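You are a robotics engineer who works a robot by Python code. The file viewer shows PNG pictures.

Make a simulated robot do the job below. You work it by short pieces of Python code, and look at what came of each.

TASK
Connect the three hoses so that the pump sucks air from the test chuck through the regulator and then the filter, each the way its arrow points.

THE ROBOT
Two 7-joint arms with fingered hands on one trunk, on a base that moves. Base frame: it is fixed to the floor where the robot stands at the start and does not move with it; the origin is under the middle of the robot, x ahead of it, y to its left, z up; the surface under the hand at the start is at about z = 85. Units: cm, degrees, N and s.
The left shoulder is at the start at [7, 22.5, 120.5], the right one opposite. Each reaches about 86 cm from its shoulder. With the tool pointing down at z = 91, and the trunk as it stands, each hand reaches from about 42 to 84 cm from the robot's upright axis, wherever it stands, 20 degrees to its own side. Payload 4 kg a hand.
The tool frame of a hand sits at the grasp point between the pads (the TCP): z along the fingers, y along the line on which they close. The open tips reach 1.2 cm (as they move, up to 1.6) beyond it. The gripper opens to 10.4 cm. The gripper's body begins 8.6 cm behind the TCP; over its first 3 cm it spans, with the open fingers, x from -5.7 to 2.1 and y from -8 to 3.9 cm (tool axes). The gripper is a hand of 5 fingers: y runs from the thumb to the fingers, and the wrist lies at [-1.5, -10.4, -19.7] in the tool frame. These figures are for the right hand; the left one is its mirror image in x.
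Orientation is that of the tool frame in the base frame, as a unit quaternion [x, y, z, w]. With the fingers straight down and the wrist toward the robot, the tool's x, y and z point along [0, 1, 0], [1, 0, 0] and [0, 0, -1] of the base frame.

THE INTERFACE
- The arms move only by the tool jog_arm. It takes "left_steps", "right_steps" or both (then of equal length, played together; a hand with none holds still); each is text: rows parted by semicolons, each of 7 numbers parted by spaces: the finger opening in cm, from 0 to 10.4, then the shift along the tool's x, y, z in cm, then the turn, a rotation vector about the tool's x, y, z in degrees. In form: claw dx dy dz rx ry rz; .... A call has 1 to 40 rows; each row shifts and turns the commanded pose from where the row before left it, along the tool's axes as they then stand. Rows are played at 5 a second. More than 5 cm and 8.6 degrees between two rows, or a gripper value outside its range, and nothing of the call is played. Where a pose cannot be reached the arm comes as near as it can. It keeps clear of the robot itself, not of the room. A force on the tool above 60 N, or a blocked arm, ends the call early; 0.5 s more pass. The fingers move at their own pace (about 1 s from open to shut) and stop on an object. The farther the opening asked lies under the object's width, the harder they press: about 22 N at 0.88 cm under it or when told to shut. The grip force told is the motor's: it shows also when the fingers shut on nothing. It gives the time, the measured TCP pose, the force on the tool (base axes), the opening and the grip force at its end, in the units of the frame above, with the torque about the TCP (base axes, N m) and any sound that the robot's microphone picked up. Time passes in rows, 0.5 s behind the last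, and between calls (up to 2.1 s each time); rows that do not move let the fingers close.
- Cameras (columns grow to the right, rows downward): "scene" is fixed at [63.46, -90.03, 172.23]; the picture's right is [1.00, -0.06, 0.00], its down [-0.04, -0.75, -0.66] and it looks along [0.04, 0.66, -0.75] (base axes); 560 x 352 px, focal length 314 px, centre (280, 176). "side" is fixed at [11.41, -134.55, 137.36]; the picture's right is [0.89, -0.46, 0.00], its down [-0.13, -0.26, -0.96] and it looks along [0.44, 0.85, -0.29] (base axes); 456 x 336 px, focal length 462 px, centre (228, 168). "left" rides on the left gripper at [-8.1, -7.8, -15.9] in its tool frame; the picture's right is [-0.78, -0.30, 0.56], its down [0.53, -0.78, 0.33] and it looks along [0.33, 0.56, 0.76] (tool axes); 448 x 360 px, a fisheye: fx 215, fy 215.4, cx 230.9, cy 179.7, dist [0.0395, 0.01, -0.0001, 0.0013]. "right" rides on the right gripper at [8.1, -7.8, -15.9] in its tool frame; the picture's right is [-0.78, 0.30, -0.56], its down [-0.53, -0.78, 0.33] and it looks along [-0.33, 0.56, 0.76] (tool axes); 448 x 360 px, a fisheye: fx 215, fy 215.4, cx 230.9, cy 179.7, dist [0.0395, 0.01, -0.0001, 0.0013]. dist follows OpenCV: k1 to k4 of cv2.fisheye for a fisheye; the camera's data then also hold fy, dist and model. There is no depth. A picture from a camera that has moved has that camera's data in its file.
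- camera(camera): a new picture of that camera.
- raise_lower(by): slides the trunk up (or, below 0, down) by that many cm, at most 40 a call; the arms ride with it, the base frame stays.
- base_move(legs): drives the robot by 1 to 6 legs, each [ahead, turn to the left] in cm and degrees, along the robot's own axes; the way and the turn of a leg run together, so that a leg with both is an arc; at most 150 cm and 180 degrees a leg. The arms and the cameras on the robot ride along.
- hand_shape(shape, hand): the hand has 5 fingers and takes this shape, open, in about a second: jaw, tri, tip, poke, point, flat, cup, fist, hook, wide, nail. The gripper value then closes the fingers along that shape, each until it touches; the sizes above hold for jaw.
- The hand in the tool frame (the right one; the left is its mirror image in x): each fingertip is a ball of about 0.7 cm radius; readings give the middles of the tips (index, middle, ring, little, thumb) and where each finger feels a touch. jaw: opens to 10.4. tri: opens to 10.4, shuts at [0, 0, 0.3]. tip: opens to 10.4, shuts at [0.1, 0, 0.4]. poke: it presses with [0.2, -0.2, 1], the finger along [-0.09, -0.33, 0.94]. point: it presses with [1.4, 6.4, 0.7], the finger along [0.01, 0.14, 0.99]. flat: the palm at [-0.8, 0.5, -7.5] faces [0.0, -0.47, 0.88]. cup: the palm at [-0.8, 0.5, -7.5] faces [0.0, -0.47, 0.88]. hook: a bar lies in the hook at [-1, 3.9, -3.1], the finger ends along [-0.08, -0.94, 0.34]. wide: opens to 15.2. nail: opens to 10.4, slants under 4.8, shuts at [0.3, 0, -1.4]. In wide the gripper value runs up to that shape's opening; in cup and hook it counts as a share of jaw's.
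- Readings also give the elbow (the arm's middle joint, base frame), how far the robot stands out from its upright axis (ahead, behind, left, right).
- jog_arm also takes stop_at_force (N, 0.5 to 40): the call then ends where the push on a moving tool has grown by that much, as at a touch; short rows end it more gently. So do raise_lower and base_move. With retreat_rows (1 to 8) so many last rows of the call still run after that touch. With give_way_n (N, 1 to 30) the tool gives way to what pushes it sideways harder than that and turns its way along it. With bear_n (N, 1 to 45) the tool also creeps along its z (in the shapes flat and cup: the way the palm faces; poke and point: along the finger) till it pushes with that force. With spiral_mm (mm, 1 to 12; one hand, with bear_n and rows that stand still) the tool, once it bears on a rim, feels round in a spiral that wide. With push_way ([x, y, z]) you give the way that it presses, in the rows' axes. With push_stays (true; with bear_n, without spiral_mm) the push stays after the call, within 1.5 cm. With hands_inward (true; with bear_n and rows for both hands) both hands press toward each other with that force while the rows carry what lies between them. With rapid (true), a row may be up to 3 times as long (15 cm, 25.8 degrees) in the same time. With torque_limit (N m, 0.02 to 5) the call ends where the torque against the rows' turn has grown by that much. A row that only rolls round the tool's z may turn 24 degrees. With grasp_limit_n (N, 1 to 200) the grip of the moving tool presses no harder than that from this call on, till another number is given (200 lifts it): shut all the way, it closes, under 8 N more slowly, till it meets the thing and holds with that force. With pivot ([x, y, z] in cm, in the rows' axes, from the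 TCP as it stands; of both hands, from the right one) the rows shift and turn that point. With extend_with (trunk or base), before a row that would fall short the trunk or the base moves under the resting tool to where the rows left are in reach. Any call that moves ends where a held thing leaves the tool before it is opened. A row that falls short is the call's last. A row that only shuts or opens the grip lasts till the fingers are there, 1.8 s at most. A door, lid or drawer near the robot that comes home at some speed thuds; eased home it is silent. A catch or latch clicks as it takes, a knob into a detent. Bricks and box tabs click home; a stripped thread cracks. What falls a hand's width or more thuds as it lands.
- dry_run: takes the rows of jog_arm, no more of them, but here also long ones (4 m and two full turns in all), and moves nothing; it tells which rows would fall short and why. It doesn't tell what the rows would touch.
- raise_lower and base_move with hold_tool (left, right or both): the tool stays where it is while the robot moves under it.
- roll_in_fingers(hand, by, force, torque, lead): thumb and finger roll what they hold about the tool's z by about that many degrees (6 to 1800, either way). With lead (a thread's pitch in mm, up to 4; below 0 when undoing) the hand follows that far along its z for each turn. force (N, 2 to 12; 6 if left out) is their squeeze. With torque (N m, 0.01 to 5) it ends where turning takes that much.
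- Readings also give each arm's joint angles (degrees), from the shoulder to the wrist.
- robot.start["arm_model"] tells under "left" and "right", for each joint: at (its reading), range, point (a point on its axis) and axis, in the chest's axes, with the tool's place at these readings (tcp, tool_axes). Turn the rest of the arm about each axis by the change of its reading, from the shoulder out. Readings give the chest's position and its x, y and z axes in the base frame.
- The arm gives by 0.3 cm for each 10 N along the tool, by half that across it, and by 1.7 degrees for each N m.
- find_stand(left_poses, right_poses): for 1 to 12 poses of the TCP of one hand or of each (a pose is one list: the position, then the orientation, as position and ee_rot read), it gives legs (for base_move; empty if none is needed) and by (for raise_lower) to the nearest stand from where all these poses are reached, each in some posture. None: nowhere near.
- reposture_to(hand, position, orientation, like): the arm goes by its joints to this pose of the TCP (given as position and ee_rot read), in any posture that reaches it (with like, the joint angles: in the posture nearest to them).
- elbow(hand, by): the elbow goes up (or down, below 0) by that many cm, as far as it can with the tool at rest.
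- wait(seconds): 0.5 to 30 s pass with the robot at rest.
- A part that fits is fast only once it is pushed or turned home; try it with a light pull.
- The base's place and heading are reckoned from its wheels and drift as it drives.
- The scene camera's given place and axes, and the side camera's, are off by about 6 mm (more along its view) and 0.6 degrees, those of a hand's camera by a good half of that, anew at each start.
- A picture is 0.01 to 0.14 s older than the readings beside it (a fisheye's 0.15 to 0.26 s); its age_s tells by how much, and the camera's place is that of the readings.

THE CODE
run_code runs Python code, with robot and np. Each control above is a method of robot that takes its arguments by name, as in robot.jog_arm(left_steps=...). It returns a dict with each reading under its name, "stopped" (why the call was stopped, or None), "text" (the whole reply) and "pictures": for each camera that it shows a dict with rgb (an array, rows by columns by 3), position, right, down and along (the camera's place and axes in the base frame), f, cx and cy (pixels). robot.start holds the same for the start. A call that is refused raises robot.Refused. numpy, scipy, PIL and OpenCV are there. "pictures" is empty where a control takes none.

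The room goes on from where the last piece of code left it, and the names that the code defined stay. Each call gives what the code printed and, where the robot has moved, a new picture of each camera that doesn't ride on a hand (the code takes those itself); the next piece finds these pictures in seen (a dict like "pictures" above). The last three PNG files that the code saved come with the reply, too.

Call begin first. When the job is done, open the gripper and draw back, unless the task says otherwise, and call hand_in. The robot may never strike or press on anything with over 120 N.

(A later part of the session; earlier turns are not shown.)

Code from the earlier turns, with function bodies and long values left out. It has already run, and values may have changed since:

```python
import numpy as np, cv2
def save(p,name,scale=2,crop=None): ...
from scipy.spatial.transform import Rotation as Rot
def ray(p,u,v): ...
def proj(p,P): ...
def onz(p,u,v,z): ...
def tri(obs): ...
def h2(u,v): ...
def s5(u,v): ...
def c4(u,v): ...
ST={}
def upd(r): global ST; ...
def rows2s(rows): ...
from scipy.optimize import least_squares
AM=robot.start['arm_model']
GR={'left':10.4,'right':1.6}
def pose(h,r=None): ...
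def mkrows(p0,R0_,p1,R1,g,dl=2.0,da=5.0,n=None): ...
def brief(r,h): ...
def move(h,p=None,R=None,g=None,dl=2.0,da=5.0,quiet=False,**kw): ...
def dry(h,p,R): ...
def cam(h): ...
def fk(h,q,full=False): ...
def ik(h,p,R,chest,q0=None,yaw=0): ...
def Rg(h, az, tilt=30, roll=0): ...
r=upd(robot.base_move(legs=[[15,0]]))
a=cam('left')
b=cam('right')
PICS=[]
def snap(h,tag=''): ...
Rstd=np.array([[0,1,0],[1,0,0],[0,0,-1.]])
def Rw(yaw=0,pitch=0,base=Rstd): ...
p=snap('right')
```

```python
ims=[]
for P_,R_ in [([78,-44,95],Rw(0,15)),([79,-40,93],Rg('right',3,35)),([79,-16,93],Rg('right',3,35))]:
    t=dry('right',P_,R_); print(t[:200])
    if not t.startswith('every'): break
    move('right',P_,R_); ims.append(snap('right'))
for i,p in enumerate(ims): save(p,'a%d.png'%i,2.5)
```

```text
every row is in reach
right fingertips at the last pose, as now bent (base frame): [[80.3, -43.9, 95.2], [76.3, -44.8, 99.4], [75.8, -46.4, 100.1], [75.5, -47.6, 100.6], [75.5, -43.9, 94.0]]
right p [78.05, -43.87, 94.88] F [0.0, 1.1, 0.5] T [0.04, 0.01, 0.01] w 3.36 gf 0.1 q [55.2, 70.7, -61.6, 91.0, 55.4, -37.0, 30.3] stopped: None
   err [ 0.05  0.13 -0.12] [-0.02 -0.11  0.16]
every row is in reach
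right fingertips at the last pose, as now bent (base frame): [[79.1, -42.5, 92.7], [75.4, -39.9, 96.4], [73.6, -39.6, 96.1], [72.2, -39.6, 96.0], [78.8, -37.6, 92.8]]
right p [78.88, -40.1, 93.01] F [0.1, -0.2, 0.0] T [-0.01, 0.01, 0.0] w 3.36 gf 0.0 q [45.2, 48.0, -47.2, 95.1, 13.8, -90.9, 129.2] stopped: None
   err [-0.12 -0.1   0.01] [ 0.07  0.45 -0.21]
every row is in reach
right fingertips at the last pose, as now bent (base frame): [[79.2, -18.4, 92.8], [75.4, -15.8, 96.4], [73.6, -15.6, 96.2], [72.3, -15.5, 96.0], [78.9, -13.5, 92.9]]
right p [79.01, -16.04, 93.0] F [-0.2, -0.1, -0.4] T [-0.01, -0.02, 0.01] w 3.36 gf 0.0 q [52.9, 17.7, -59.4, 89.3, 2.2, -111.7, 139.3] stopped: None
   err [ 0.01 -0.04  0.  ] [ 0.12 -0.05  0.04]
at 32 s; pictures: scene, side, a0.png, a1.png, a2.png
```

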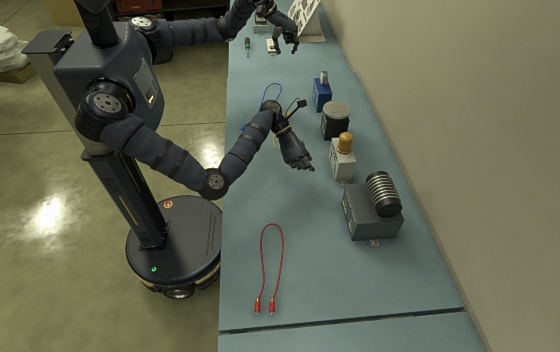

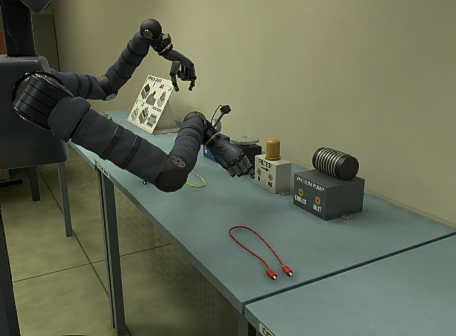

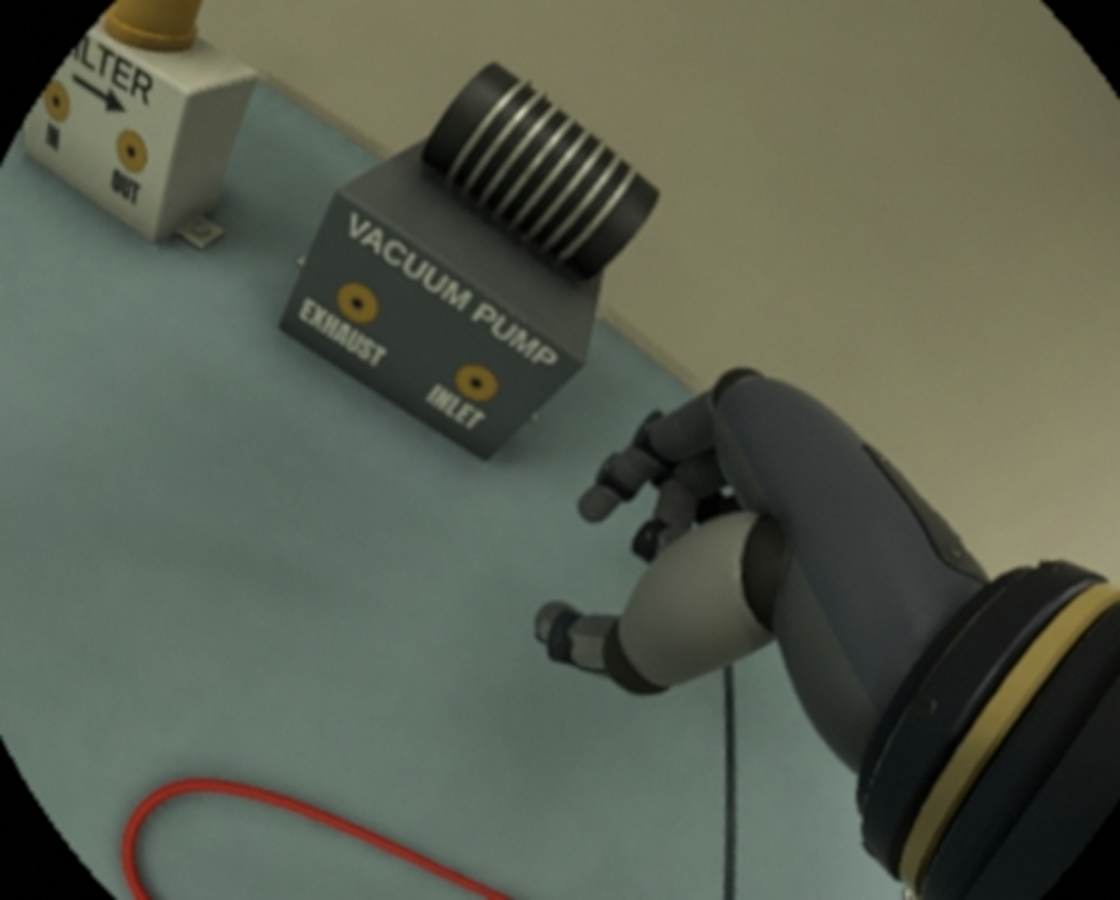

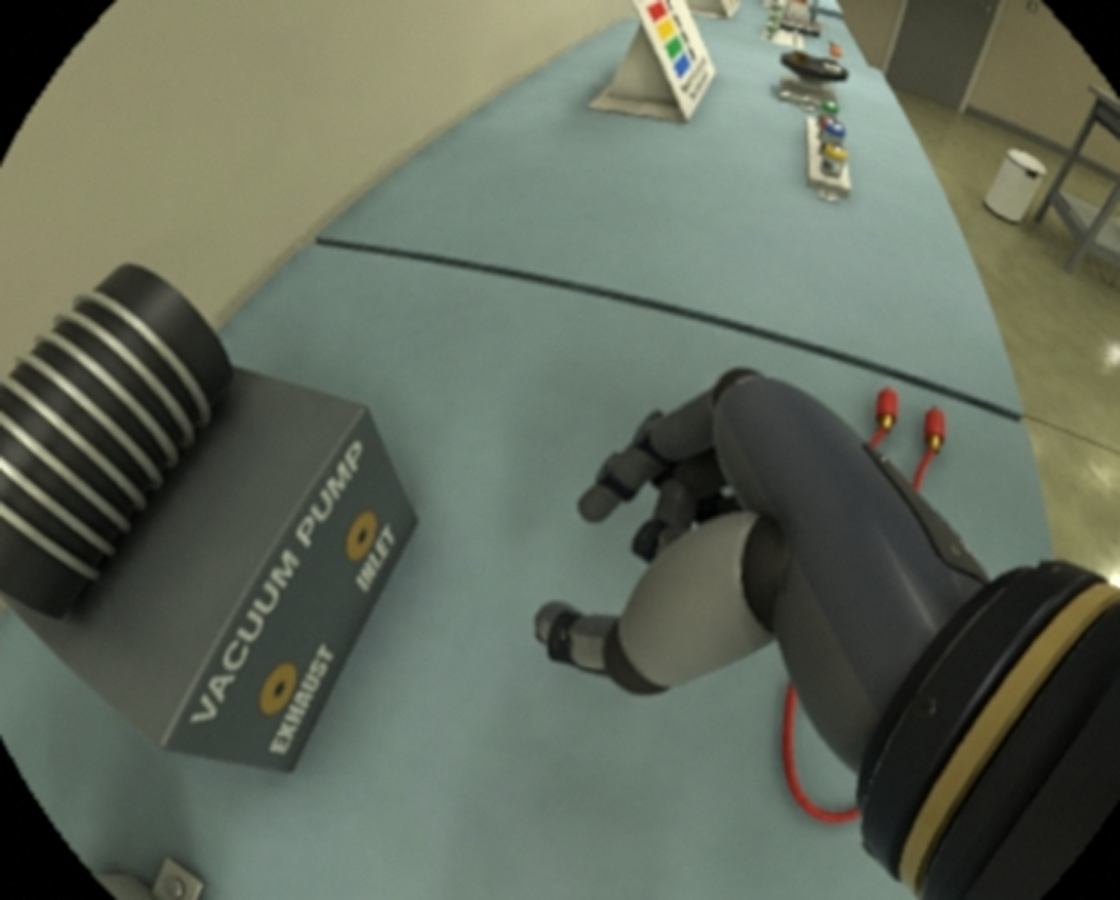

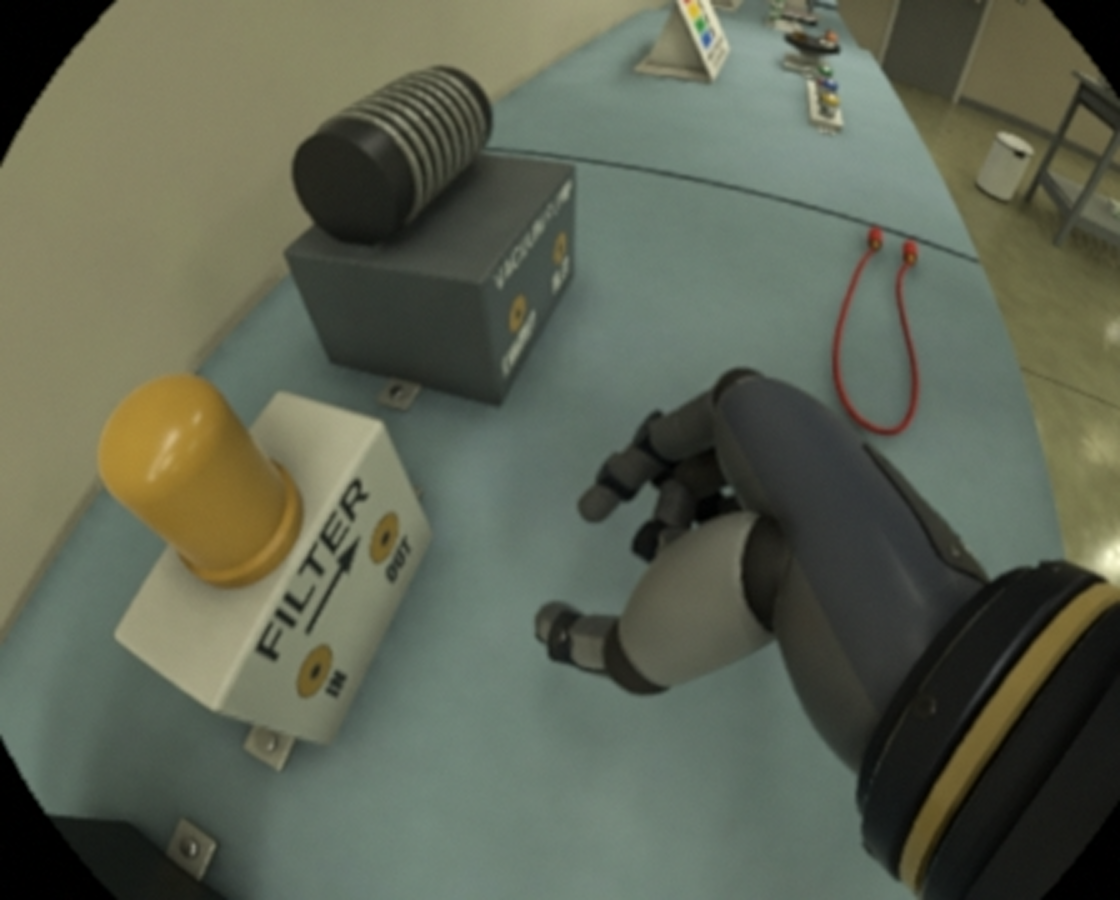

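```python
def brief(r,h):
    print(h,'p',r[h+'_position'],'F',r.get(h+'_mean force',r[h+'_contact_force']),'T',r[h+'_torque'],'w',r[h+'_gripper_width'],'gf',r[h+'_grip_force'],'q',np.round(r[h+'_joint angles']).astype(int).tolist(),'elb',r[h+'_elbow'],'stopped:',r['stopped'])
    for ln in r['text'].split('\n'):
        k=ln.split(':')[0]
        if not any(k.startswith(s) for s in ['time','left_','right_','trunk','robot x','stands','chest','left joints','right joints']) or 'touch' in k or 'feel' in k: print('   >',ln)
r=upd(robot.raise_lower(by=7)); brief(r,'right'); brief(r,'left'); print(r['chest position'])
snap('right'); snap('left')
move('right',[72,-28,104],Rw(-30,10)); snap('right')
ims=[]
for P_,R_ in [([77,36,96],Rw(0,15)),([77,16,95],Rw(0,15)),([77,28,93],Rg('left',3,35)),([79,9,93],Rg('left',3,35))]:
    t=dry('left',P_,R_); print(t[:100])
    if not t.startswith('every'): break
    move('left',P_,R_); ims.append(snap('left'))
for i,p in enumerate(ims): save(p,'a%d.png'%i,2.5)
```

```text
right p [78.95, -15.88, 99.96] F [-0.2, -0.3, 0.0] T [-0.03, 0.01, 0.01] w 3.36 gf 0.0 q [53, 18, -59, 89, 2, -112, 139] elb [47.83, -31.0, 109.17] stopped: None
left p [72.26, 18.53, 122.78] F [0.1, -0.2, -0.4] T [-0.01, -0.01, -0.03] w 3.55 gf 0.0 q [75, 34, -41, 104, 51, -109, 45] elb [49.69, 39.71, 121.89] stopped: None
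[14.9, -0.03, 127.63]
right p [72.02, -28.09, 104.19] F [-0.5, -0.2, 0.0] T [0.01, -0.02, 0.0] w 3.36 gf 0.0 q [59, 52, -63, 115, 27, -95, 81] elb [41.19, -47.5, 116.71] stopped: None
   err [ 0.02 -0.09  0.19] [-0.01 -0.08 -0.28]
every row is in reach
left fingertips at the last pose, as now bent (base frame): [[79.4, 36.2, 96.1
left p [76.94, 36.24, 95.77] F [-0.4, -0.1, -0.4] T [-0.01, 0.0, 0.0] w 3.55 gf 0.0 q [32, 58, -39, 98, 34, -46, 38] elb [33.11, 49.88, 112.83] stopped: None
   err [-0.06  0.24 -0.23] [0.   0.21 0.  ]
every row is in reach
left fingertips at the last pose, as now bent (base frame): [[79.5, 16.0, 95.4
left p [77.1, 15.87, 94.99] F [0.5, 0.5, 0.8] T [-0.02, 0.01, -0.01] w 3.55 gf 0.2 q [37, 33, -48, 102, 10, -68, 52] elb [40.22, 39.07, 105.62] stopped: None
   err [ 0.1  -0.13 -0.01] [-0.02 -0.11  0.16]
every row is in reach
left fingertips at the last pose, as now bent (base frame): [[77.1, 30.6, 92.8
left p [76.89, 28.05, 93.05] F [0.2, 0.4, 0.7] T [0.02, 0.03, -0.02] w 3.55 gf 0.0 q [26, 12, -24, 92, -27, -96, 118] elb [37.7, 28.81, 99.33] stopped: None
   err [-0.11  0.05  0.05] [ 0.13 -0.42  0.04]
every row is in reach
left fingertips at the last pose, as now bent (base frame): [[79.1, 11.5, 92.8
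left p [79.08, 8.91, 93.14] F [-1.0, 0.5, 0.2] T [0.02, 0.01, 0.01] w 3.55 gf 0.1 q [41, -4, -45, 70, -24, -106, 137] elb [44.69, 18.88, 103.77] stopped: None
   err [ 0.08 -0.09  0.14] [-0.1   0.3  -0.03]
at 50 s; pictures: scene, side, a1.png, a2.png, a3.png
```

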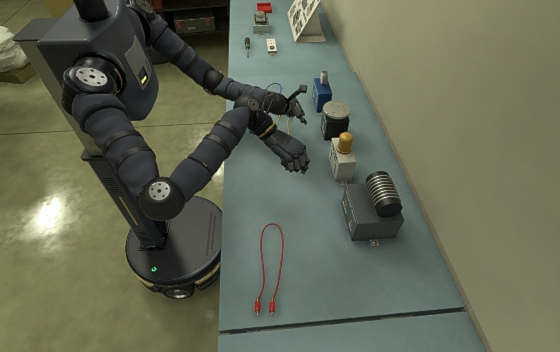

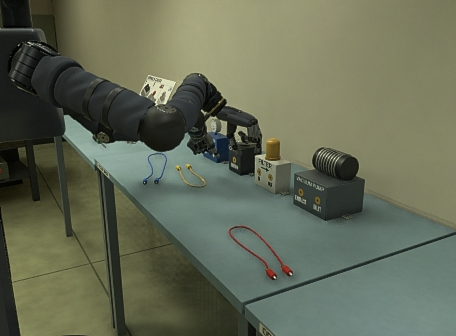

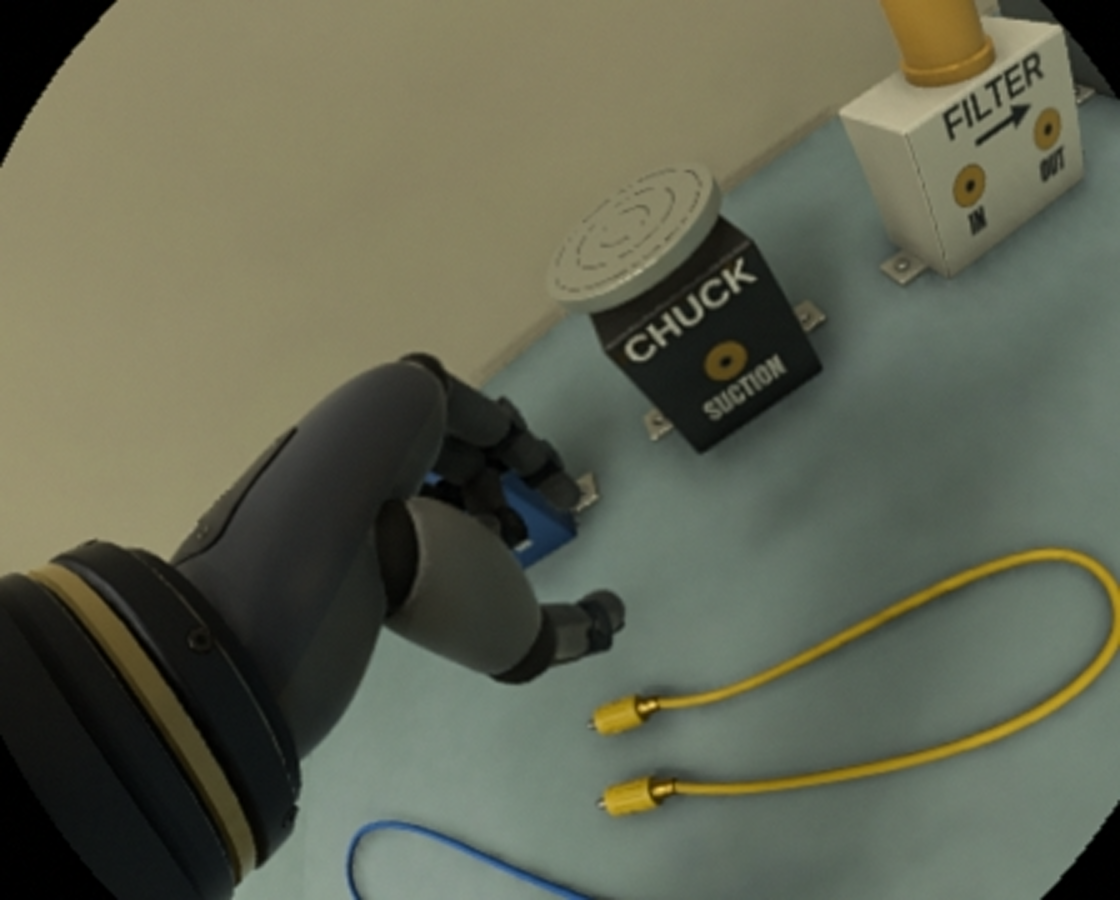

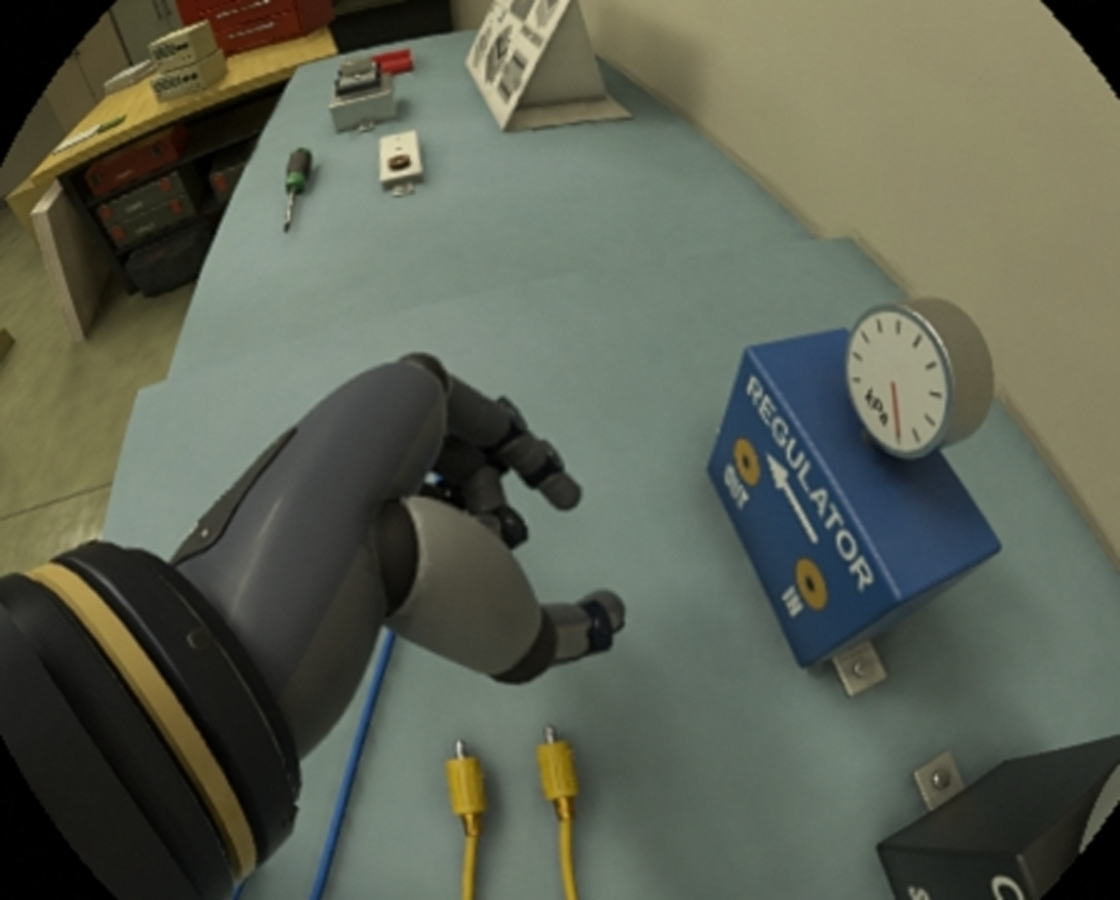

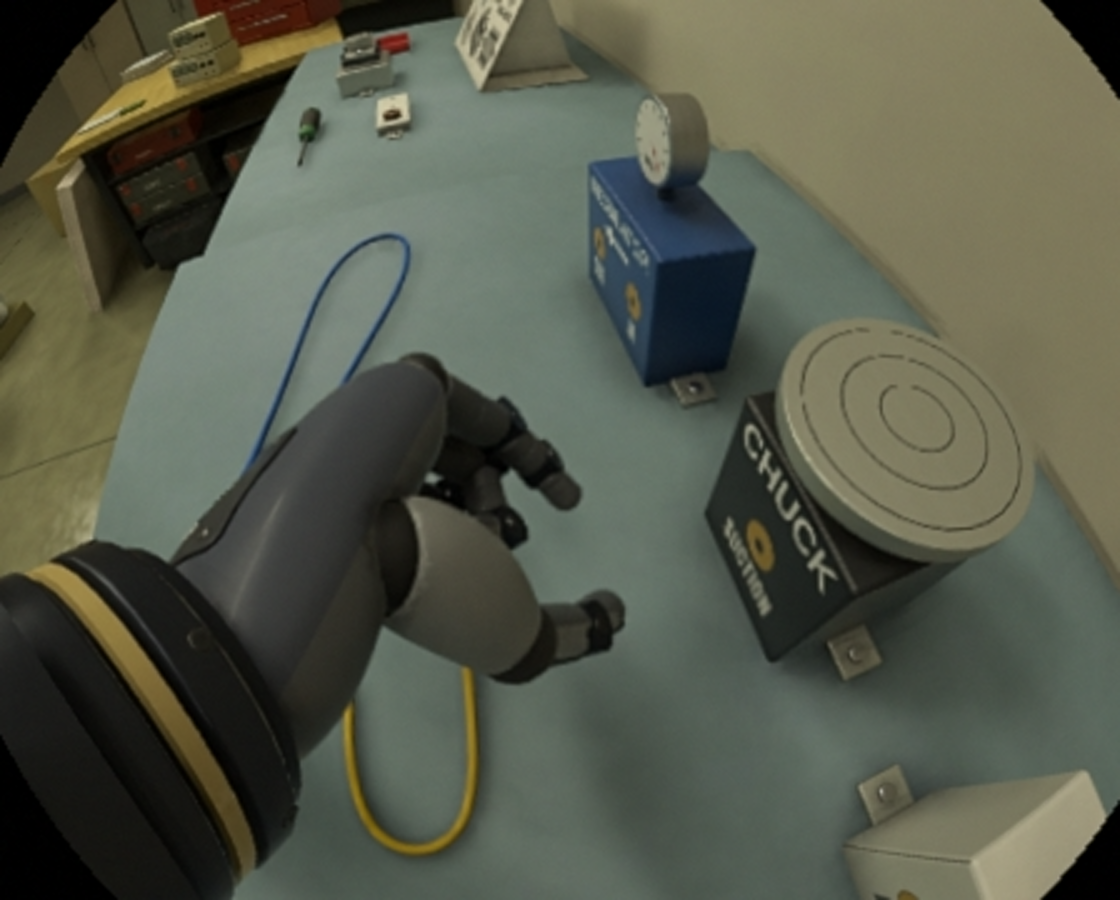

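```python
from scipy import ndimage as ndi
PORT={'regOUT':[85.3,30,91],'regIN':[85.6,24,91],'chuck':[86.5,7.8,90.8],'filIN':[87.2,-8.8,90.7],'filOUT':[87.5,-15.4,90.7],'exh':[88.1,-31.2,90.6],'inlet':[88.4,-38.8,90.7]}
PORT={k:np.array(v,float) for k,v in PORT.items()}
def disc(p,uv,w=16):
    a=p['rgb'].astype(float);H,W=a.shape[:2]; u,v=int(round(uv[0])),int(round(uv[1]))
    if u<w or v<w or u>=W-w or v>=H-w: return None
    c=a[v-w:v+w+1,u-w:u+w+1]; c=cv2.resize(c,None,fx=4,fy=4,interpolation=cv2.INTER_CUBIC)
    s=(c[...,0]-c[...,2])
    sat=s/np.maximum(c[...,0],20)
    m=(sat>0.42)&(s>25)&(c[...,0]>c[...,1]*1.08)
    m=ndi.binary_fill_holes(ndi.binary_closing(m,iterations=2))
    lab,n=ndi.label(m); best=None
    for i in range(1,n+1):
        yy,xx=np.nonzero(lab==i)
        if len(yy)<150 or yy.min()<=2 or xx.min()<=2 or yy.max()>=c.shape[0]-3 or xx.max()>=c.shape[1]-3: continue
        q=np.array([(xx.mean()+.5)/4-.5+u-w,(yy.mean()+.5)/4-.5+v-w]); d=np.linalg.norm(q-uv)
        if best is None or d<best[0]: best=(d,q,len(yy)/16)
    return best
OBS=[];tiles=[]
for p in PICS:
    for k,P in PORT.items():
        b=disc(p,proj(p,P),18)
        if b and b[0]<10:
            OBS.append((p['id'],k,b[1]))
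            u,v=b[1]; M=np.array([[4,0,60-4*u],[0,4,60-4*v]]); t=cv2.warpAffine(p['rgb'],M,(120,120),flags=cv2.INTER_CUBIC)
            t[60,60]=(255,0,0);t[59:62,59:62]=(255,0,0);cv2.putText(t,'%d %s'%(p['id'],k),(2,12),0,.4,(255,255,255)); tiles.append(t)
def sheet(tiles,n=10):
    t=list(tiles)
    while len(t)%n: t.append(np.zeros_like(t[0]))
    return np.vstack([np.hstack(t[i:i+n]) for i in range(0,len(t),n)])
save(sheet(tiles),'a.png',1); print(len(OBS))
p=PICS[2]; tp,tR=p['tool']; print(tR.T@(p['position']-tp),tR.T@p['right'],tR.T@p['along'],repr(p['position']),p['position'].tolist(),p['right'].tolist())
for p in PICS: 
    tp,tR=p['tool']; print(p['id'],p['hand'],tR.T@(p['position']-tp),np.round(tR.T@p['along'],4).tolist())
```

```text
38
[  8.05  -7.93 -15.92] [-0.77  0.3  -0.56] [-0.33  0.56  0.76] array([ 66.28, -16.  , 109.34]) [66.28, -16.0, 109.34] [0.1451, -0.774, 0.6163]
0 left [ -8.23  -7.68 -15.82] [0.3348, 0.5557, 0.7611]
1 right [  7.86  -8.03 -15.99] [-0.3309, 0.5562, 0.7623]
2 right [  8.05  -7.93 -15.92] [-0.3339, 0.5554, 0.7616]
3 right [  7.98  -7.93 -15.88] [-0.3324, 0.5566, 0.7613]
4 right [  8.05  -7.73 -15.98] [-0.3365, 0.5551, 0.7606]
5 right [  8.06  -8.   -16.05] [-0.332, 0.558, 0.7605]
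6 right [  8.08  -7.7  -15.97] [-0.3348, 0.5551, 0.7615]
7 left [ -8.21  -7.74 -15.92] [0.3359, 0.5532, 0.7624]
8 right [  7.91  -7.93 -15.66] [-0.3334, 0.5586, 0.7595]
9 left [ -8.23  -7.66 -15.99] [0.3341, 0.5568, 0.7605]
10 left [ -8.08  -7.68 -15.93] [0.3335, 0.5586, 0.7595]
11 left [ -8.3   -7.86 -15.76] [0.3328, 0.5578, 0.7604]
12 left [ -8.24  -7.75 -15.78] [0.3338, 0.5574, 0.7602]
at 50 s; pictures: a.png
```

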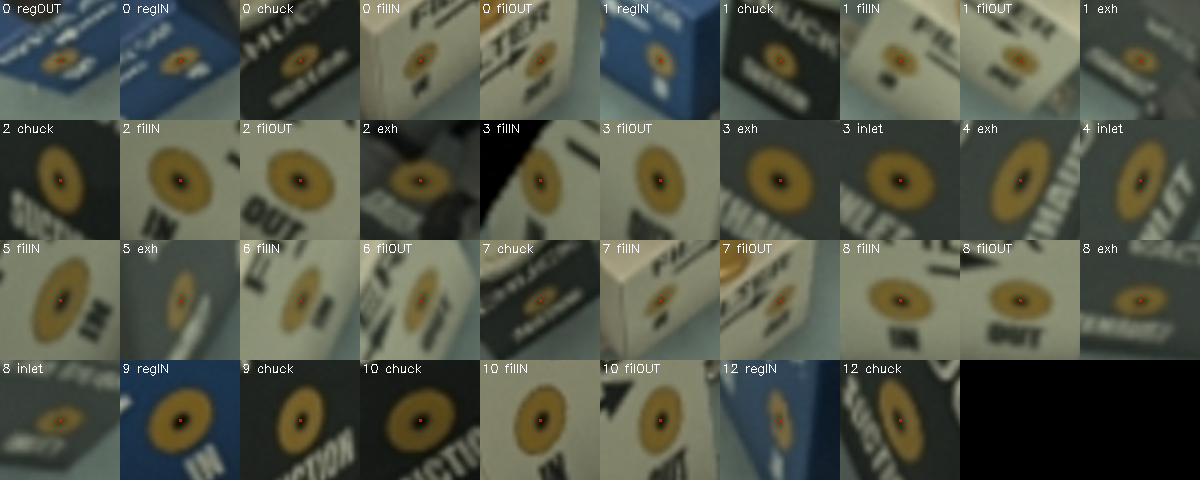

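```python
MC={'left':np.zeros(6),'right':np.zeros(6)}
def corr(p,mc=None):
    m=(mc or MC)[p['hand']]
    Rc=np.c_[p['right'],p['down'],p['along']]; U,_,Vt=np.linalg.svd(Rc); Rc=U@Vt
    Rn=Rc@Rot.from_rotvec(np.radians(m[3:])).as_matrix()
    q=dict(p); q['position']=np.array(p['position'])+Rc@m[:3]; q['right'],q['down'],q['along']=Rn.T
    return q
def ba(obs,show=True):
    global MC
    ks=list(PORT)
    def un(x): return {'left':x[:6],'right':x[6:12]},{k:x[12+3*i:15+3*i] for i,k in enumerate(ks)}
    def f(x):
        mc,P=un(x); cp={}
        res=[]
        for i,k,uv in obs:
            if i not in cp: cp[i]=corr(PICS[i],mc)
            res+=list(proj(cp[i],P[k])-uv)
        return np.r_[np.array(res)/0.4,x[:3]/.35,x[3:6]/.35,x[6:9]/.35,x[9:12]/.35]
    s=least_squares(f,np.r_[MC['left'],MC['right'],np.concatenate([PORT[k] for k in ks])],loss='soft_l1')
    MC,P=un(s.x); PORT.update(P)
    sd=np.sqrt(np.diag(np.linalg.inv(s.jac.T@s.jac)))
    if show:
        print(MC,sd[:12])
        for i,k in enumerate(ks): print(k,P[k],sd[12+3*i:15+3*i])
        res=s.fun[:2*len(obs)].reshape(-1,2)*.4
        print('rms',np.sqrt((res**2).mean()))
        for i in sorted({o[0] for o in obs}): print(i,[(o[1],np.round(r,1).tolist()) for o,r in zip(obs,res) if o[0]==i])
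def detect_all(pics,tol=5):
    obs=[];tiles=[]
    for p in pics:
        for k,P in PORT.items():
            uv=proj(corr(p),P)
            if np.hypot(uv[0]-231,uv[1]-180)>225: continue
            b=disc(p,uv,18)
            if b and b[0]<tol:
                obs.append((p['id'],k,b[1]))
    return obs
OBS=[o for o in OBS if (o[0],o[1])!=(3,'filIN')]
ba(OBS,False); OBS=detect_all(PICS,12); ba(OBS,False); OBS=detect_all(PICS,4); ba(OBS)
```

```text
{'left': array([ 0.28, -0.26, -0.5 , -0.62, -0.39,  0.07]), 'right': array([-0.25, -0.35, -0.6 ,  0.4 , -0.1 ,  0.02])} [0.12 0.16 0.19 0.19 0.13 0.12 0.11 0.16 0.2  0.18 0.13 0.14]
regOUT [  7110.31   7016.9  -13248.37] [1.43e+10 1.42e+10 2.71e+10]
regIN [86.44 24.86 90.47] [0.1  0.05 0.2 ]
chuck [87.05  8.23 90.41] [0.1  0.05 0.19]
filIN [87.62 -8.37 90.4 ] [0.14 0.06 0.23]
filOUT [ 87.76 -14.98  90.5 ] [0.1  0.06 0.2 ]
exh [ 88.5  -30.95  90.29] [0.13 0.1  0.22]
inlet [ 88.53 -38.53  90.56] [0.17 0.12 0.22]
rms 0.5744203188176032
0 [('regOUT', [-0.0, -0.0]), ('regIN', [0.1, 0.0]), ('chuck', [-0.2, 0.1]), ('filIN', [-0.7, 0.3]), ('filOUT', [-0.4, 0.2])]
1 [('regIN', [0.4, 0.7]), ('chuck', [0.4, 0.5]), ('filIN', [0.0, -0.1]), ('filOUT', [-0.2, -0.3]), ('exh', [0.0, -0.7])]
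2 [('filIN', [-0.4, 0.3]), ('filOUT', [-0.2, 0.1]), ('exh', [-0.0, 0.1])]
3 [('filOUT', [-0.0, 0.2]), ('exh', [1.2, 0.8]), ('inlet', [1.4, 0.2])]
4 [('exh', [0.0, 1.3]), ('inlet', [-0.5, 1.2])]
5 [('filIN', [0.8, -2.2]), ('filOUT', [1.2, -1.8]), ('exh', [0.1, -0.4])]
6 [('filIN', [-0.6, 0.0]), ('filOUT', [-0.2, -0.2])]
7 [('chuck', [0.2, -0.1]), ('filIN', [0.0, 0.0]), ('filOUT', [0.2, 0.1])]
8 [('filIN', [-0.9, -0.9]), ('filOUT', [-0.8, -0.6]), ('exh', [-0.4, -0.3]), ('inlet', [0.2, 0.2])]
9 [('regIN', [-0.2, 0.1]), ('chuck', [0.0, -0.2])]
10 [('chuck', [0.1, 0.2]), ('filIN', [0.3, -0.1])]
11 [('regIN', [0.1, 0.1])]
12 [('regIN', [-0.2, -0.3]), ('chuck', [0.0, -0.3])]
at 50 s; pictures: none, as the robot has not moved
```

```python
def corr(p,mc=None,e=None):
    m=(mc or MC)[p['hand']]+(e if e is not None else 0)
    Rc=np.c_[p['right'],p['down'],p['along']]; U,_,Vt=np.linalg.svd(Rc); Rc=U@Vt
    Rn=Rc@Rot.from_rotvec(np.radians(m[3:])).as_matrix()
    q=dict(p); q['position']=np.array(p['position'])+Rc@m[:3]; q['right'],q['down'],q['along']=Rn.T
    return q
EP={}
def ba(obs,show=True):
    global MC
    ks=list(PORT); ids=sorted({o[0] for o in obs}); n0=12+3*len(ks); P0=np.concatenate([PORT[k] for k in ks])
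    def un(x): return {'left':x[:6],'right':x[6:12]},{k:x[12+3*i:15+3*i] for i,k in enumerate(ks)},{j:x[n0+6*i:n0+6*i+6] for i,j in enumerate(ids)}
    def f(x):
        mc,P,E=un(x); cp={i:corr(PICS[i],mc,E[i]) for i in ids}
        res=np.concatenate([proj(cp[i],P[k])-uv for i,k,uv in obs])
        return np.r_[res/0.15,x[:12]/.3,(x[12:n0]-P0)/3,x[n0:]/np.tile([.07,.07,.07,.12,.12,.12],len(ids))]
    s=least_squares(f,np.r_[MC['left'],MC['right'],P0,np.zeros(6*len(ids))],max_nfev=15)
    MC,P,E=un(s.x); PORT.update(P); EP.update(E)
    sd=np.sqrt(np.diag(np.linalg.inv(s.jac.T@s.jac)))
    if show:
        print(MC,sd[:12])
        for i,k in enumerate(ks): print(k,P[k],sd[12+3*i:15+3*i])
        res=s.fun[:2*len(obs)].reshape(-1,2)*.15
        print('rms',np.sqrt((res**2).mean()),'n',len(obs),'E rms',np.sqrt((s.x[n0:].reshape(-1,6)**2).mean(0)))
PORT['regOUT']=np.array([86.2,31.4,90.5])
OBS=detect_all(PICS,6); ba(OBS); print([(o[0],o[1]) for o in OBS])
def cp_(i): return corr(PICS[i],None,EP.get(i))
def zoom(p,uv,w=30,s=8,grid=True):
    u,v=int(round(uv[0])),int(round(uv[1])); M=np.array([[s,0,s*(w-u)],[0,s,s*(w-v)]],float)
    t=cv2.warpAffine(p['rgb'],M,(2*w*s,2*w*s),flags=cv2.INTER_CUBIC)
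    if grid:
        for x in range((u-w)//10*10+10,u+w,10): cv2.line(t,(s*(x-u+w),0),(s*(x-u+w),8),(255,255,255),1); cv2.putText(t,str(x),(s*(x-u+w)-12,22),0,.4,(255,255,255))
        for y in range((v-w)//10*10+10,v+w,10): cv2.line(t,(0,s*(y-v+w)),(8,s*(y-v+w)),(255,255,255),1); cv2.putText(t,str(y),(10,s*(y-v+w)+4),0,.4,(255,255,255))
    return t
def ortho(p,c,ex,ey,w=5,s=50,grid=True):
    # picture resampled on the plane through c; ex to the right, ey up
    g=(np.arange(int(2*w*s))+.5)/s-w; X,Y=np.meshgrid(g,-g)
    P=np.array(c,float)+X[...,None]*np.array(ex,float)+Y[...,None]*np.array(ey,float)-np.array(p['position'])
    x,y,z=P@np.array(p['right']),P@np.array(p['down']),P@np.array(p['along'])
    if p.get('model')=='fisheye':
        r=np.hypot(x,y);t=np.arctan2(r,z);k=p['dist'];td=t*(1+k[0]*t**2+k[1]*t**4+k[2]*t**6+k[3]*t**8)
        U=p['cx']+p['f']*td*x/r;V=p['cy']+p['fy']*td*y/r
    else: U=p['cx']+p['f']*x/z;V=p['cy']+p['f']*y/z
    t=cv2.remap(p['rgb'],U.astype(np.float32),V.astype(np.float32),cv2.INTER_CUBIC)
    if grid:
        for i in range(-int(w),int(w)+1):
            for j in range(-int(w),int(w)+1):
                cv2.circle(t,(int((i+w)*s),int((w-j)*s)),2 if (i or j) else 3,(255,255,255) if (i or j) else (255,0,255),-1)
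    return t
save(np.hstack([ortho(cp_(i),[72.5,21,85.5],[0,-1,0],[1,0,0]) for i in [10,11,0]]),'a.png',1)
```

```text
{'left': array([ 0.29,  0.12, -0.14, -0.2 , -0.15, -0.11]), 'right': array([-0.31, -0.39, -0.26,  0.18, -0.14, -0.16])} [0.11 0.12 0.15 0.17 0.16 0.11 0.1  0.1  0.14 0.14 0.15 0.12]
regOUT [86.26 31.5  90.2 ] [0.11 0.08 0.19]
regIN [86.59 24.95 90.08] [0.1  0.06 0.17]
chuck [87.15  8.24 90.07] [0.09 0.05 0.17]
filIN [87.77 -8.5  90.  ] [0.09 0.05 0.17]
filOUT [ 87.98 -15.13  90.04] [0.09 0.05 0.17]
exh [ 88.51 -31.02  90.09] [0.1  0.06 0.17]
inlet [ 88.65 -38.6   90.18] [0.12 0.08 0.19]
rms 0.07071632561000431 n 39 E rms [0.03 0.07 0.07 0.07 0.07 0.11]
[(0, 'regOUT'), (0, 'regIN'), (0, 'chuck'), (0, 'filIN'), (0, 'filOUT'), (1, 'regIN'), (1, 'chuck'), (1, 'filIN'), (1, 'filOUT'), (1, 'exh'), (2, 'filIN'), (2, 'filOUT'), (2, 'exh'), (3, 'filOUT'), (3, 'exh'), (3, 'inlet'), (4, 'exh'), (4, 'inlet'), (5, 'filIN'), (5, 'filOUT'), (5, 'exh'), (6, 'filIN'), (6, 'filOUT'), (7, 'chuck'), (7, 'filIN'), (7, 'filOUT'), (8, 'filIN'), (8, 'filOUT'), (8, 'exh'), (8, 'inlet'), (9, 'regOUT'), (9, 'regIN'), (9, 'chuck'), (10, 'chuck'), (10, 'filIN'), (11, 'regOUT'), (11, 'regIN'), (12, 'regIN'), (12, 'chuck')]
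at 50 s; pictures: a.png
```

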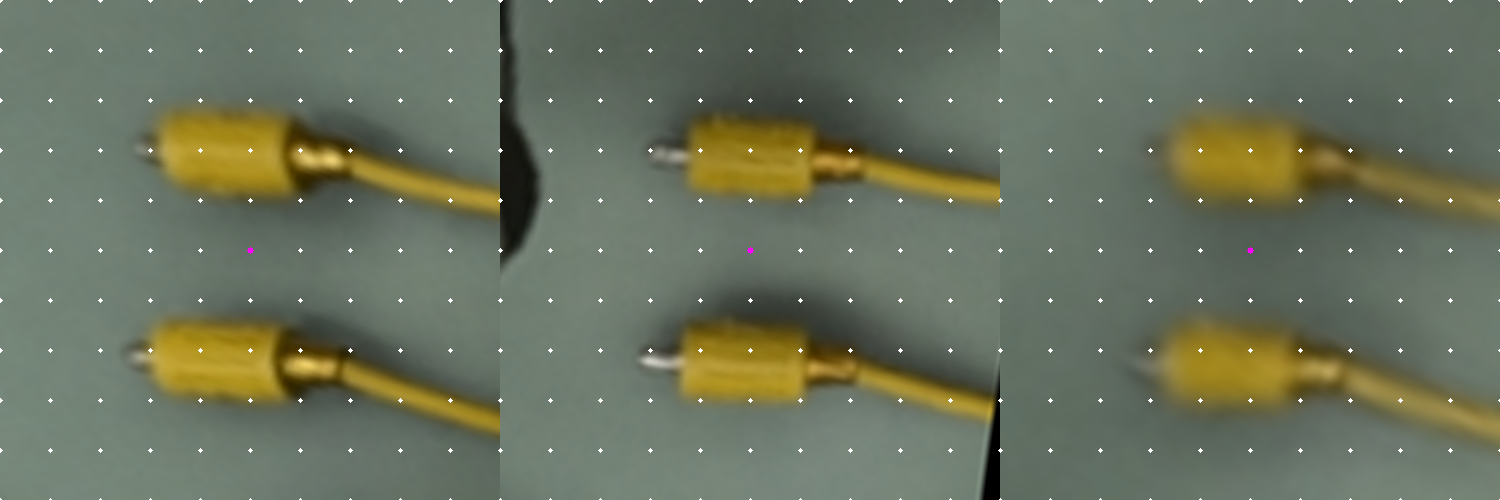

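```python
def Rg(h,az,tilt=30,roll=0,rev=False):
    a=np.array([np.cos(np.radians(az)),np.sin(np.radians(az)),0]);up=np.array([0,0,1.])
    t=np.radians(tilt); z=a*np.sin(t)-up*np.cos(t); x=a*np.cos(t)+up*np.sin(t)
    if (h=='left')!=rev: x=-x
    M=np.c_[x,np.cross(z,x),z]
    return Rot.from_rotvec(a*np.radians(roll)).as_matrix()@M
ch=np.array([14.9,0,127.6])
for h,P_,az,rev in [('left',[74.4,21,85.6],88,True),('left',[70.3,21,85.6],88,True),('left',[86,8.2,90],2,True),('left',[85,25,90],2,True),('left',[85,31.5,90],2,False),('left',[86.5,-8.5,90],2,True),
   ('left',[56,12,85.6],-120,False),('right',[58,11,85.6],-120,True),('right',[86.5,-8.5,90],2,True),('right',[63,-60,85.6],-90,True),('right',[59,-60,85.6],-90,True),('right',[87,-15,90],2,True),('right',[87.3,-38.6,90],2,True)]:
    for t in [35,45]:
        q,e,el=ik(h,P_,Rg(h,az,t,0,rev),ch); print(h,P_,az,rev,t,np.round(q),round(e,2),el)
```

```text
left [74.4, 21, 85.6] 88 True 35 [ 27.  13. -38.  85. -20. -82.  21.] 0.0 [38.07 28.69 99.47]
left [74.4, 21, 85.6] 88 True 45 [ 26.   8. -38.  80. -32. -83.  18.] 0.0 [37.83 25.87 98.85]
left [70.3, 21, 85.6] 88 True 35 [ 18.  10. -32.  94. -26. -83.  16.] 0.0 [33.57 27.45 97.09]
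left [70.3, 21, 85.6] 88 True 45 [ 18.   7. -33.  89. -38. -84.  14.] 0.0 [33.48 25.15 96.77]
left [86, 8.2, 90] 2 True 35 [ 54.  20. -56.  59.  75. -43. -81.] 0.0 [ 47.94  32.25 109.77]
left [86, 8.2, 90] 2 True 45 [ 50.  23. -59.  66.  70. -32. -80.] 0.0 [ 46.29  34.07 108.56]
left [85, 25, 90] 2 True 35 [  46.   31.  -36.   58.   83.  -55. -103.] 0.0 [ 43.71  38.45 108.6 ]
left [85, 25, 90] 2 True 45 [  38.   32.  -31.   65.   82.  -48. -110.] 0.0 [ 40.98  39.04 106.3 ]
left [85, 31.5, 90] 2 False 35 [ 35.   6. -13.  67. -32. -78. 115.] 0.0 [ 42.35  25.53 101.84]
left [85, 31.5, 90] 2 False 45 [ 30.   6. -13.  71. -37. -70. 123.] 0.0 [ 39.83  25.47 100.02]
left [86.5, -8.5, 90] 2 True 35 [ 63.  -2. -73.  39.  75. -33. -70.] 0.0 [ 51.55  19.61 113.32]
left [86.5, -8.5, 90] 2 True 45 [ 60.   2. -75.  49.  57. -24. -58.] 0.0 [ 50.7   21.87 111.44]
left [56, 12, 85.6] -120 False 35 [ 14.  49. -42. 106.  77. -42.   6.] 0.0 [ 28.84  46.62 106.11]
left [56, 12, 85.6] -120 False 45 [  7.  41. -29. 100.  88. -51.  -6.] 0.0 [ 26.65  43.47 102.51]
right [58, 11, 85.6] -120 True 35 [  55.  -23.  -94.   53.   30. -115.   93.] 2.45 [ 46.13  -7.77 110.66]
right [58, 11, 85.6] -120 True 45 [  58.  -23.  -98.   52.   37. -115.   90.] 4.79 [ 46.79  -7.78 111.64]
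right [86.5, -8.5, 90] 2 True 35 [ 54.  18. -53.  55.  80. -46. -91.] 0.0 [ 48.33 -31.41 109.9 ]
right [86.5, -8.5, 90] 2 True 45 [ 50.  22. -54.  62.  77. -36. -93.] 0.0 [ 46.4  -33.31 108.26]
right [63, -60, 85.6] -90 True 35 [ 15.  74. -46.  90.  13. -42.  40.] 0.0 [ 25.92 -53.9  118.11]
right [63, -60, 85.6] -90 True 45 [ 14.  71. -45.  91.   1. -51.  42.] 0.0 [ 26.23 -53.13 115.97]
right [59, -60, 85.6] -90 True 35 [ 11.  81. -50.  96.   7. -41.  53.] 0.0 [ 24.41 -54.89 121.53]
right [59, -60, 85.6] -90 True 45 [ 10.  77. -50.  97.  -3. -52.  52.] 0.0 [ 24.74 -54.34 119.21]
right [87, -15, 90] 2 True 35 [  52.   22.  -45.   52.   82.  -51. -101.] 0.0 [ 47.3  -33.49 109.57]
right [87, -15, 90] 2 True 45 [  46.   25.  -43.   60.   81.  -42. -105.] 0.0 [ 44.87 -34.97 107.41]
right [87.3, -38.6, 90] 2 True 35 [  66.   25.  -20.    7.   81.  -70. -144.] 0.76 [ 50.1  -36.06 117.02]
right [87.3, -38.6, 90] 2 True 45 [ 61.  35. -59.  23. -52.  60.  31.] 0.0 [ 46.9  -39.84 114.73]
at 50 s; pictures: none, as the robot has not moved
```

```python
move('left',[74,16,99],Rw(0,0))
RA=Rg('left',87,45,0,True)
print(dry('left',[74.4,20.5,91],RA))
move('left',[74.4,20.5,91],RA,g=3.4)
p=snap('left'); save(p,'a.png',2.5)
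q=snap('right'); save(q,'b.png',2)
```

```text
left p [73.97, 16.22, 99.0] F [-0.5, -0.4, 0.3] T [-0.03, -0.03, -0.01] w 3.55 gf 0.1 q [50, 35, -51, 104, 32, -84, 49] elb [44.12, 40.4, 109.8] stopped: None
   err [-0.03  0.22  0.  ] [0.16 0.   0.  ]
every row is in reach
left fingertips at the last pose, as now bent (base frame): [[76.9, 20.6, 90.6], [73.9, 17.8, 94.9], [73.6, 18.3, 96.7], [73.5, 18.7, 97.9], [71.9, 20.8, 90.7]]
left p [74.3, 20.33, 90.89] F [0.2, -0.2, 0.3] T [0.02, -0.02, -0.01] w 3.53 gf 0.1 q [53, 24, -77, 88, 2, -97, 41] elb [47.14, 34.29, 109.29] stopped: None
   err [-0.1  -0.17 -0.11] [-0.18 -0.24  0.  ]
at 56 s; pictures: scene, side, a.png, b.png
```

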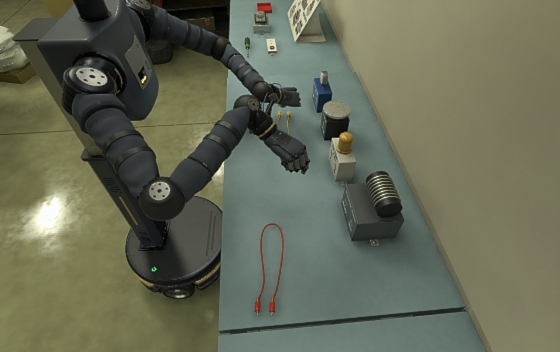

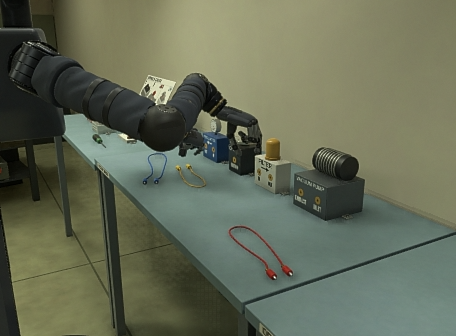

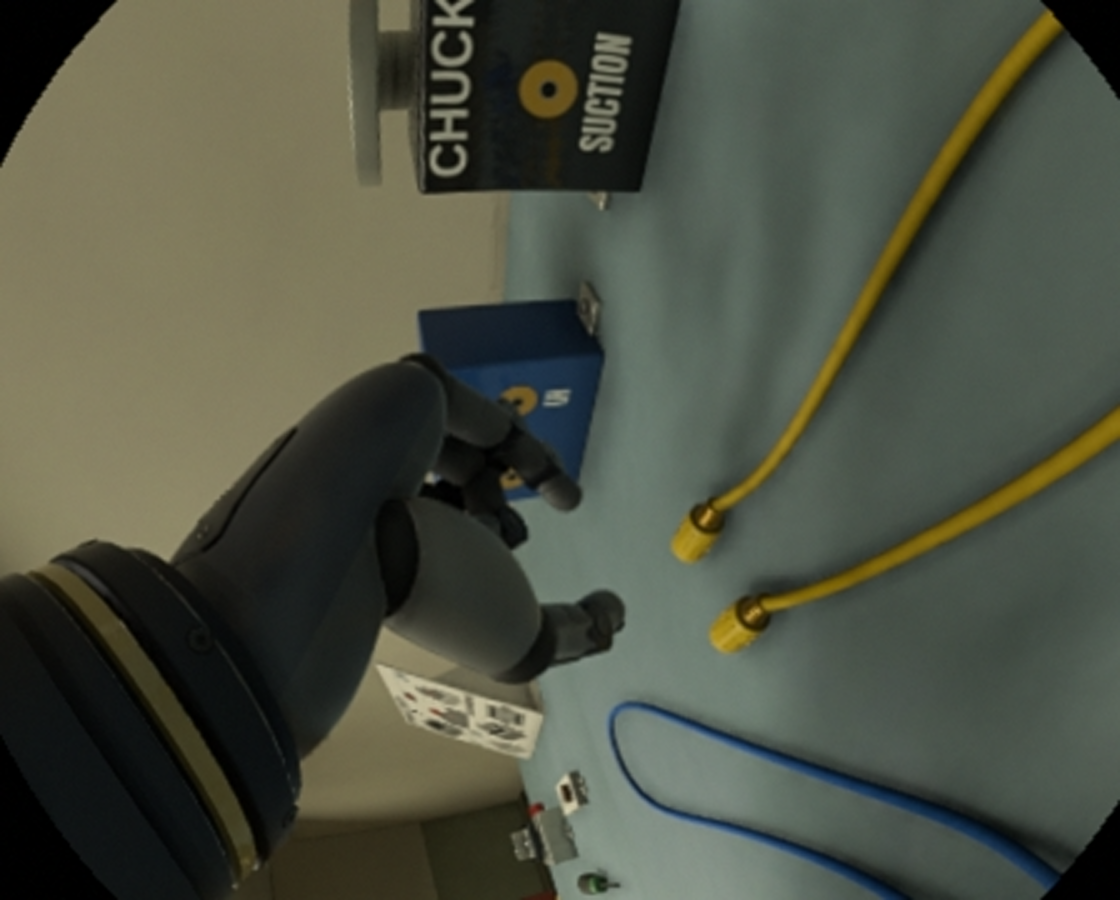

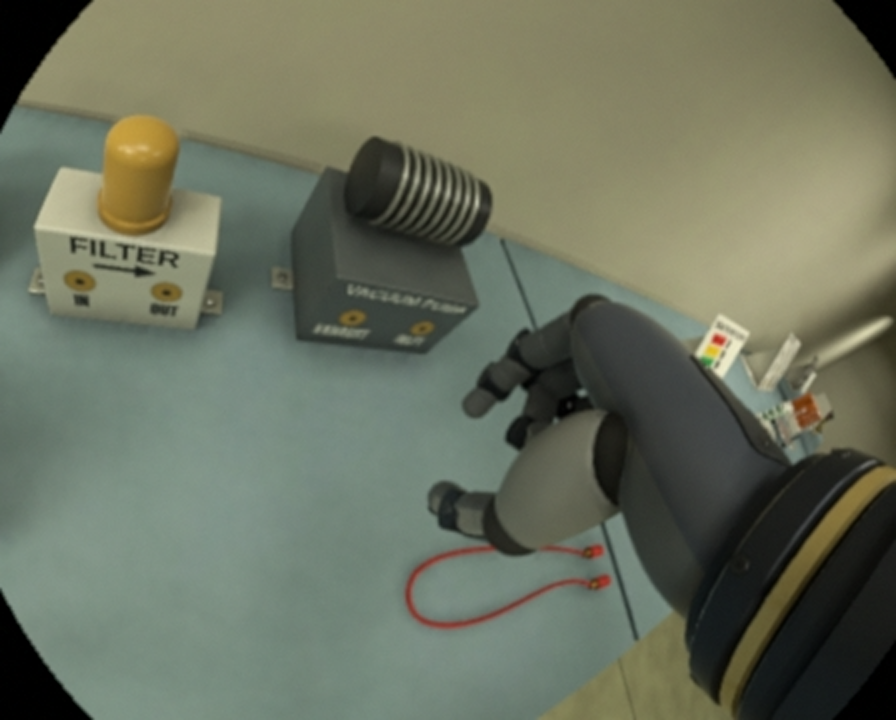

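```python
OBS=detect_all(PICS,5); OBS=[o for o in OBS if not (o[0]==13 and o[1]!='chuck')]; ba(OBS)
PL=dict(L=2.3,R=.75,pin=1.1,pr=.2,cr=1.0,crr=.33)
def projN(p,P):
    P=np.asarray(P,float)-np.array(p['position'])
    x,y,z=P@np.array(p['right']),P@np.array(p['down']),P@np.array(p['along'])
    if p.get('model')=='fisheye':
        r=np.hypot(x,y);t=np.arctan2(r,z);k=p['dist'];td=t*(1+k[0]*t**2+k[1]*t**4+k[2]*t**6+k[3]*t**8)
        return np.stack([p['cx']+p['f']*td*x/r,p['cy']+p['fy']*td*y/r],-1)
    return np.stack([p['cx']+p['f']*x/z,p['cy']+p['f']*y/z],-1)
def axv(az,el=0): 
    az,el=np.radians([az,el]); return np.array([np.cos(az)*np.cos(el),np.sin(az)*np.cos(el),np.sin(el)])
def ring(c,a,r,n=40):
    e1=np.cross(a,[0,0,1.]);e1/=np.linalg.norm(e1);e2=np.cross(a,e1);t=np.linspace(0,2*np.pi,n,endpoint=False)
    return c+r*(np.outer(np.cos(t),e1)+np.outer(np.sin(t),e2))
def plugparts(c,a):
    c=np.array(c,float);h=PL['L']/2
    return [(ring(c-a*h,a,PL['R']),ring(c+a*h,a,PL['R'])),(ring(c+a*h,a,PL['pr']),ring(c+a*(h+PL['pin']),a,PL['pr'])),(ring(c-a*(h+PL['cr']),a,PL['crr']),ring(c-a*h,a,PL['crr']))]
def overlay(p,c,a,w=28,s=8,extra=None,center=None,gain=1.0):
    uv=projN(p,c if center is None else center); u,v=int(round(uv[0])),int(round(uv[1])); t=zoom(p,uv,w,s)
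    t=np.clip(t*gain,0,255).astype(np.uint8)
    def px(P): return np.round((projN(p,P)-[u-w,v-w])*s*16).astype(np.int32)
    if c is not None:
      for (r1,r2),col in zip(plugparts(c,a),[(255,0,255),(0,255,255),(0,255,0)]):
        cv2.polylines(t,[cv2.convexHull(px(np.r_[r1,r2]))],True,col,1,cv2.LINE_AA,4)
        if col[1]==0: cv2.polylines(t,[px(r1)],True,col,1,cv2.LINE_AA,4)
    for P in (extra or []): cv2.polylines(t,[px(P)],True,(255,255,255),1,cv2.LINE_AA,4)
    return t
cA=[74.38,20.95,85.5];aA=axv(87)
save(sheet([overlay(cp_(i),cA,aA,gain=1.3) for i in [10,11,13]],3),'a.png',1)
```

```text
{'left': array([ 0.27,  0.09, -0.14, -0.25, -0.15, -0.1 ]), 'right': array([-0.32, -0.36, -0.25,  0.22, -0.13, -0.17])} [0.1  0.09 0.09 0.16 0.16 0.11 0.09 0.1  0.11 0.13 0.14 0.11]
regOUT [86.25 31.54 90.18] [0.1  0.07 0.12]
regIN [86.59 24.98 90.05] [0.08 0.05 0.1 ]
chuck [87.16  8.27 90.03] [0.08 0.05 0.11]
filIN [87.78 -8.49 89.97] [0.08 0.05 0.12]
filOUT [ 87.99 -15.13  90.01] [0.08 0.05 0.13]
exh [ 88.51 -31.02  90.06] [0.09 0.05 0.14]
inlet [ 88.69 -38.61  90.12] [0.11 0.07 0.16]
rms 0.06968465855381831 n 44 E rms [0.03 0.06 0.06 0.06 0.07 0.11]
at 56 s; pictures: a.png
```

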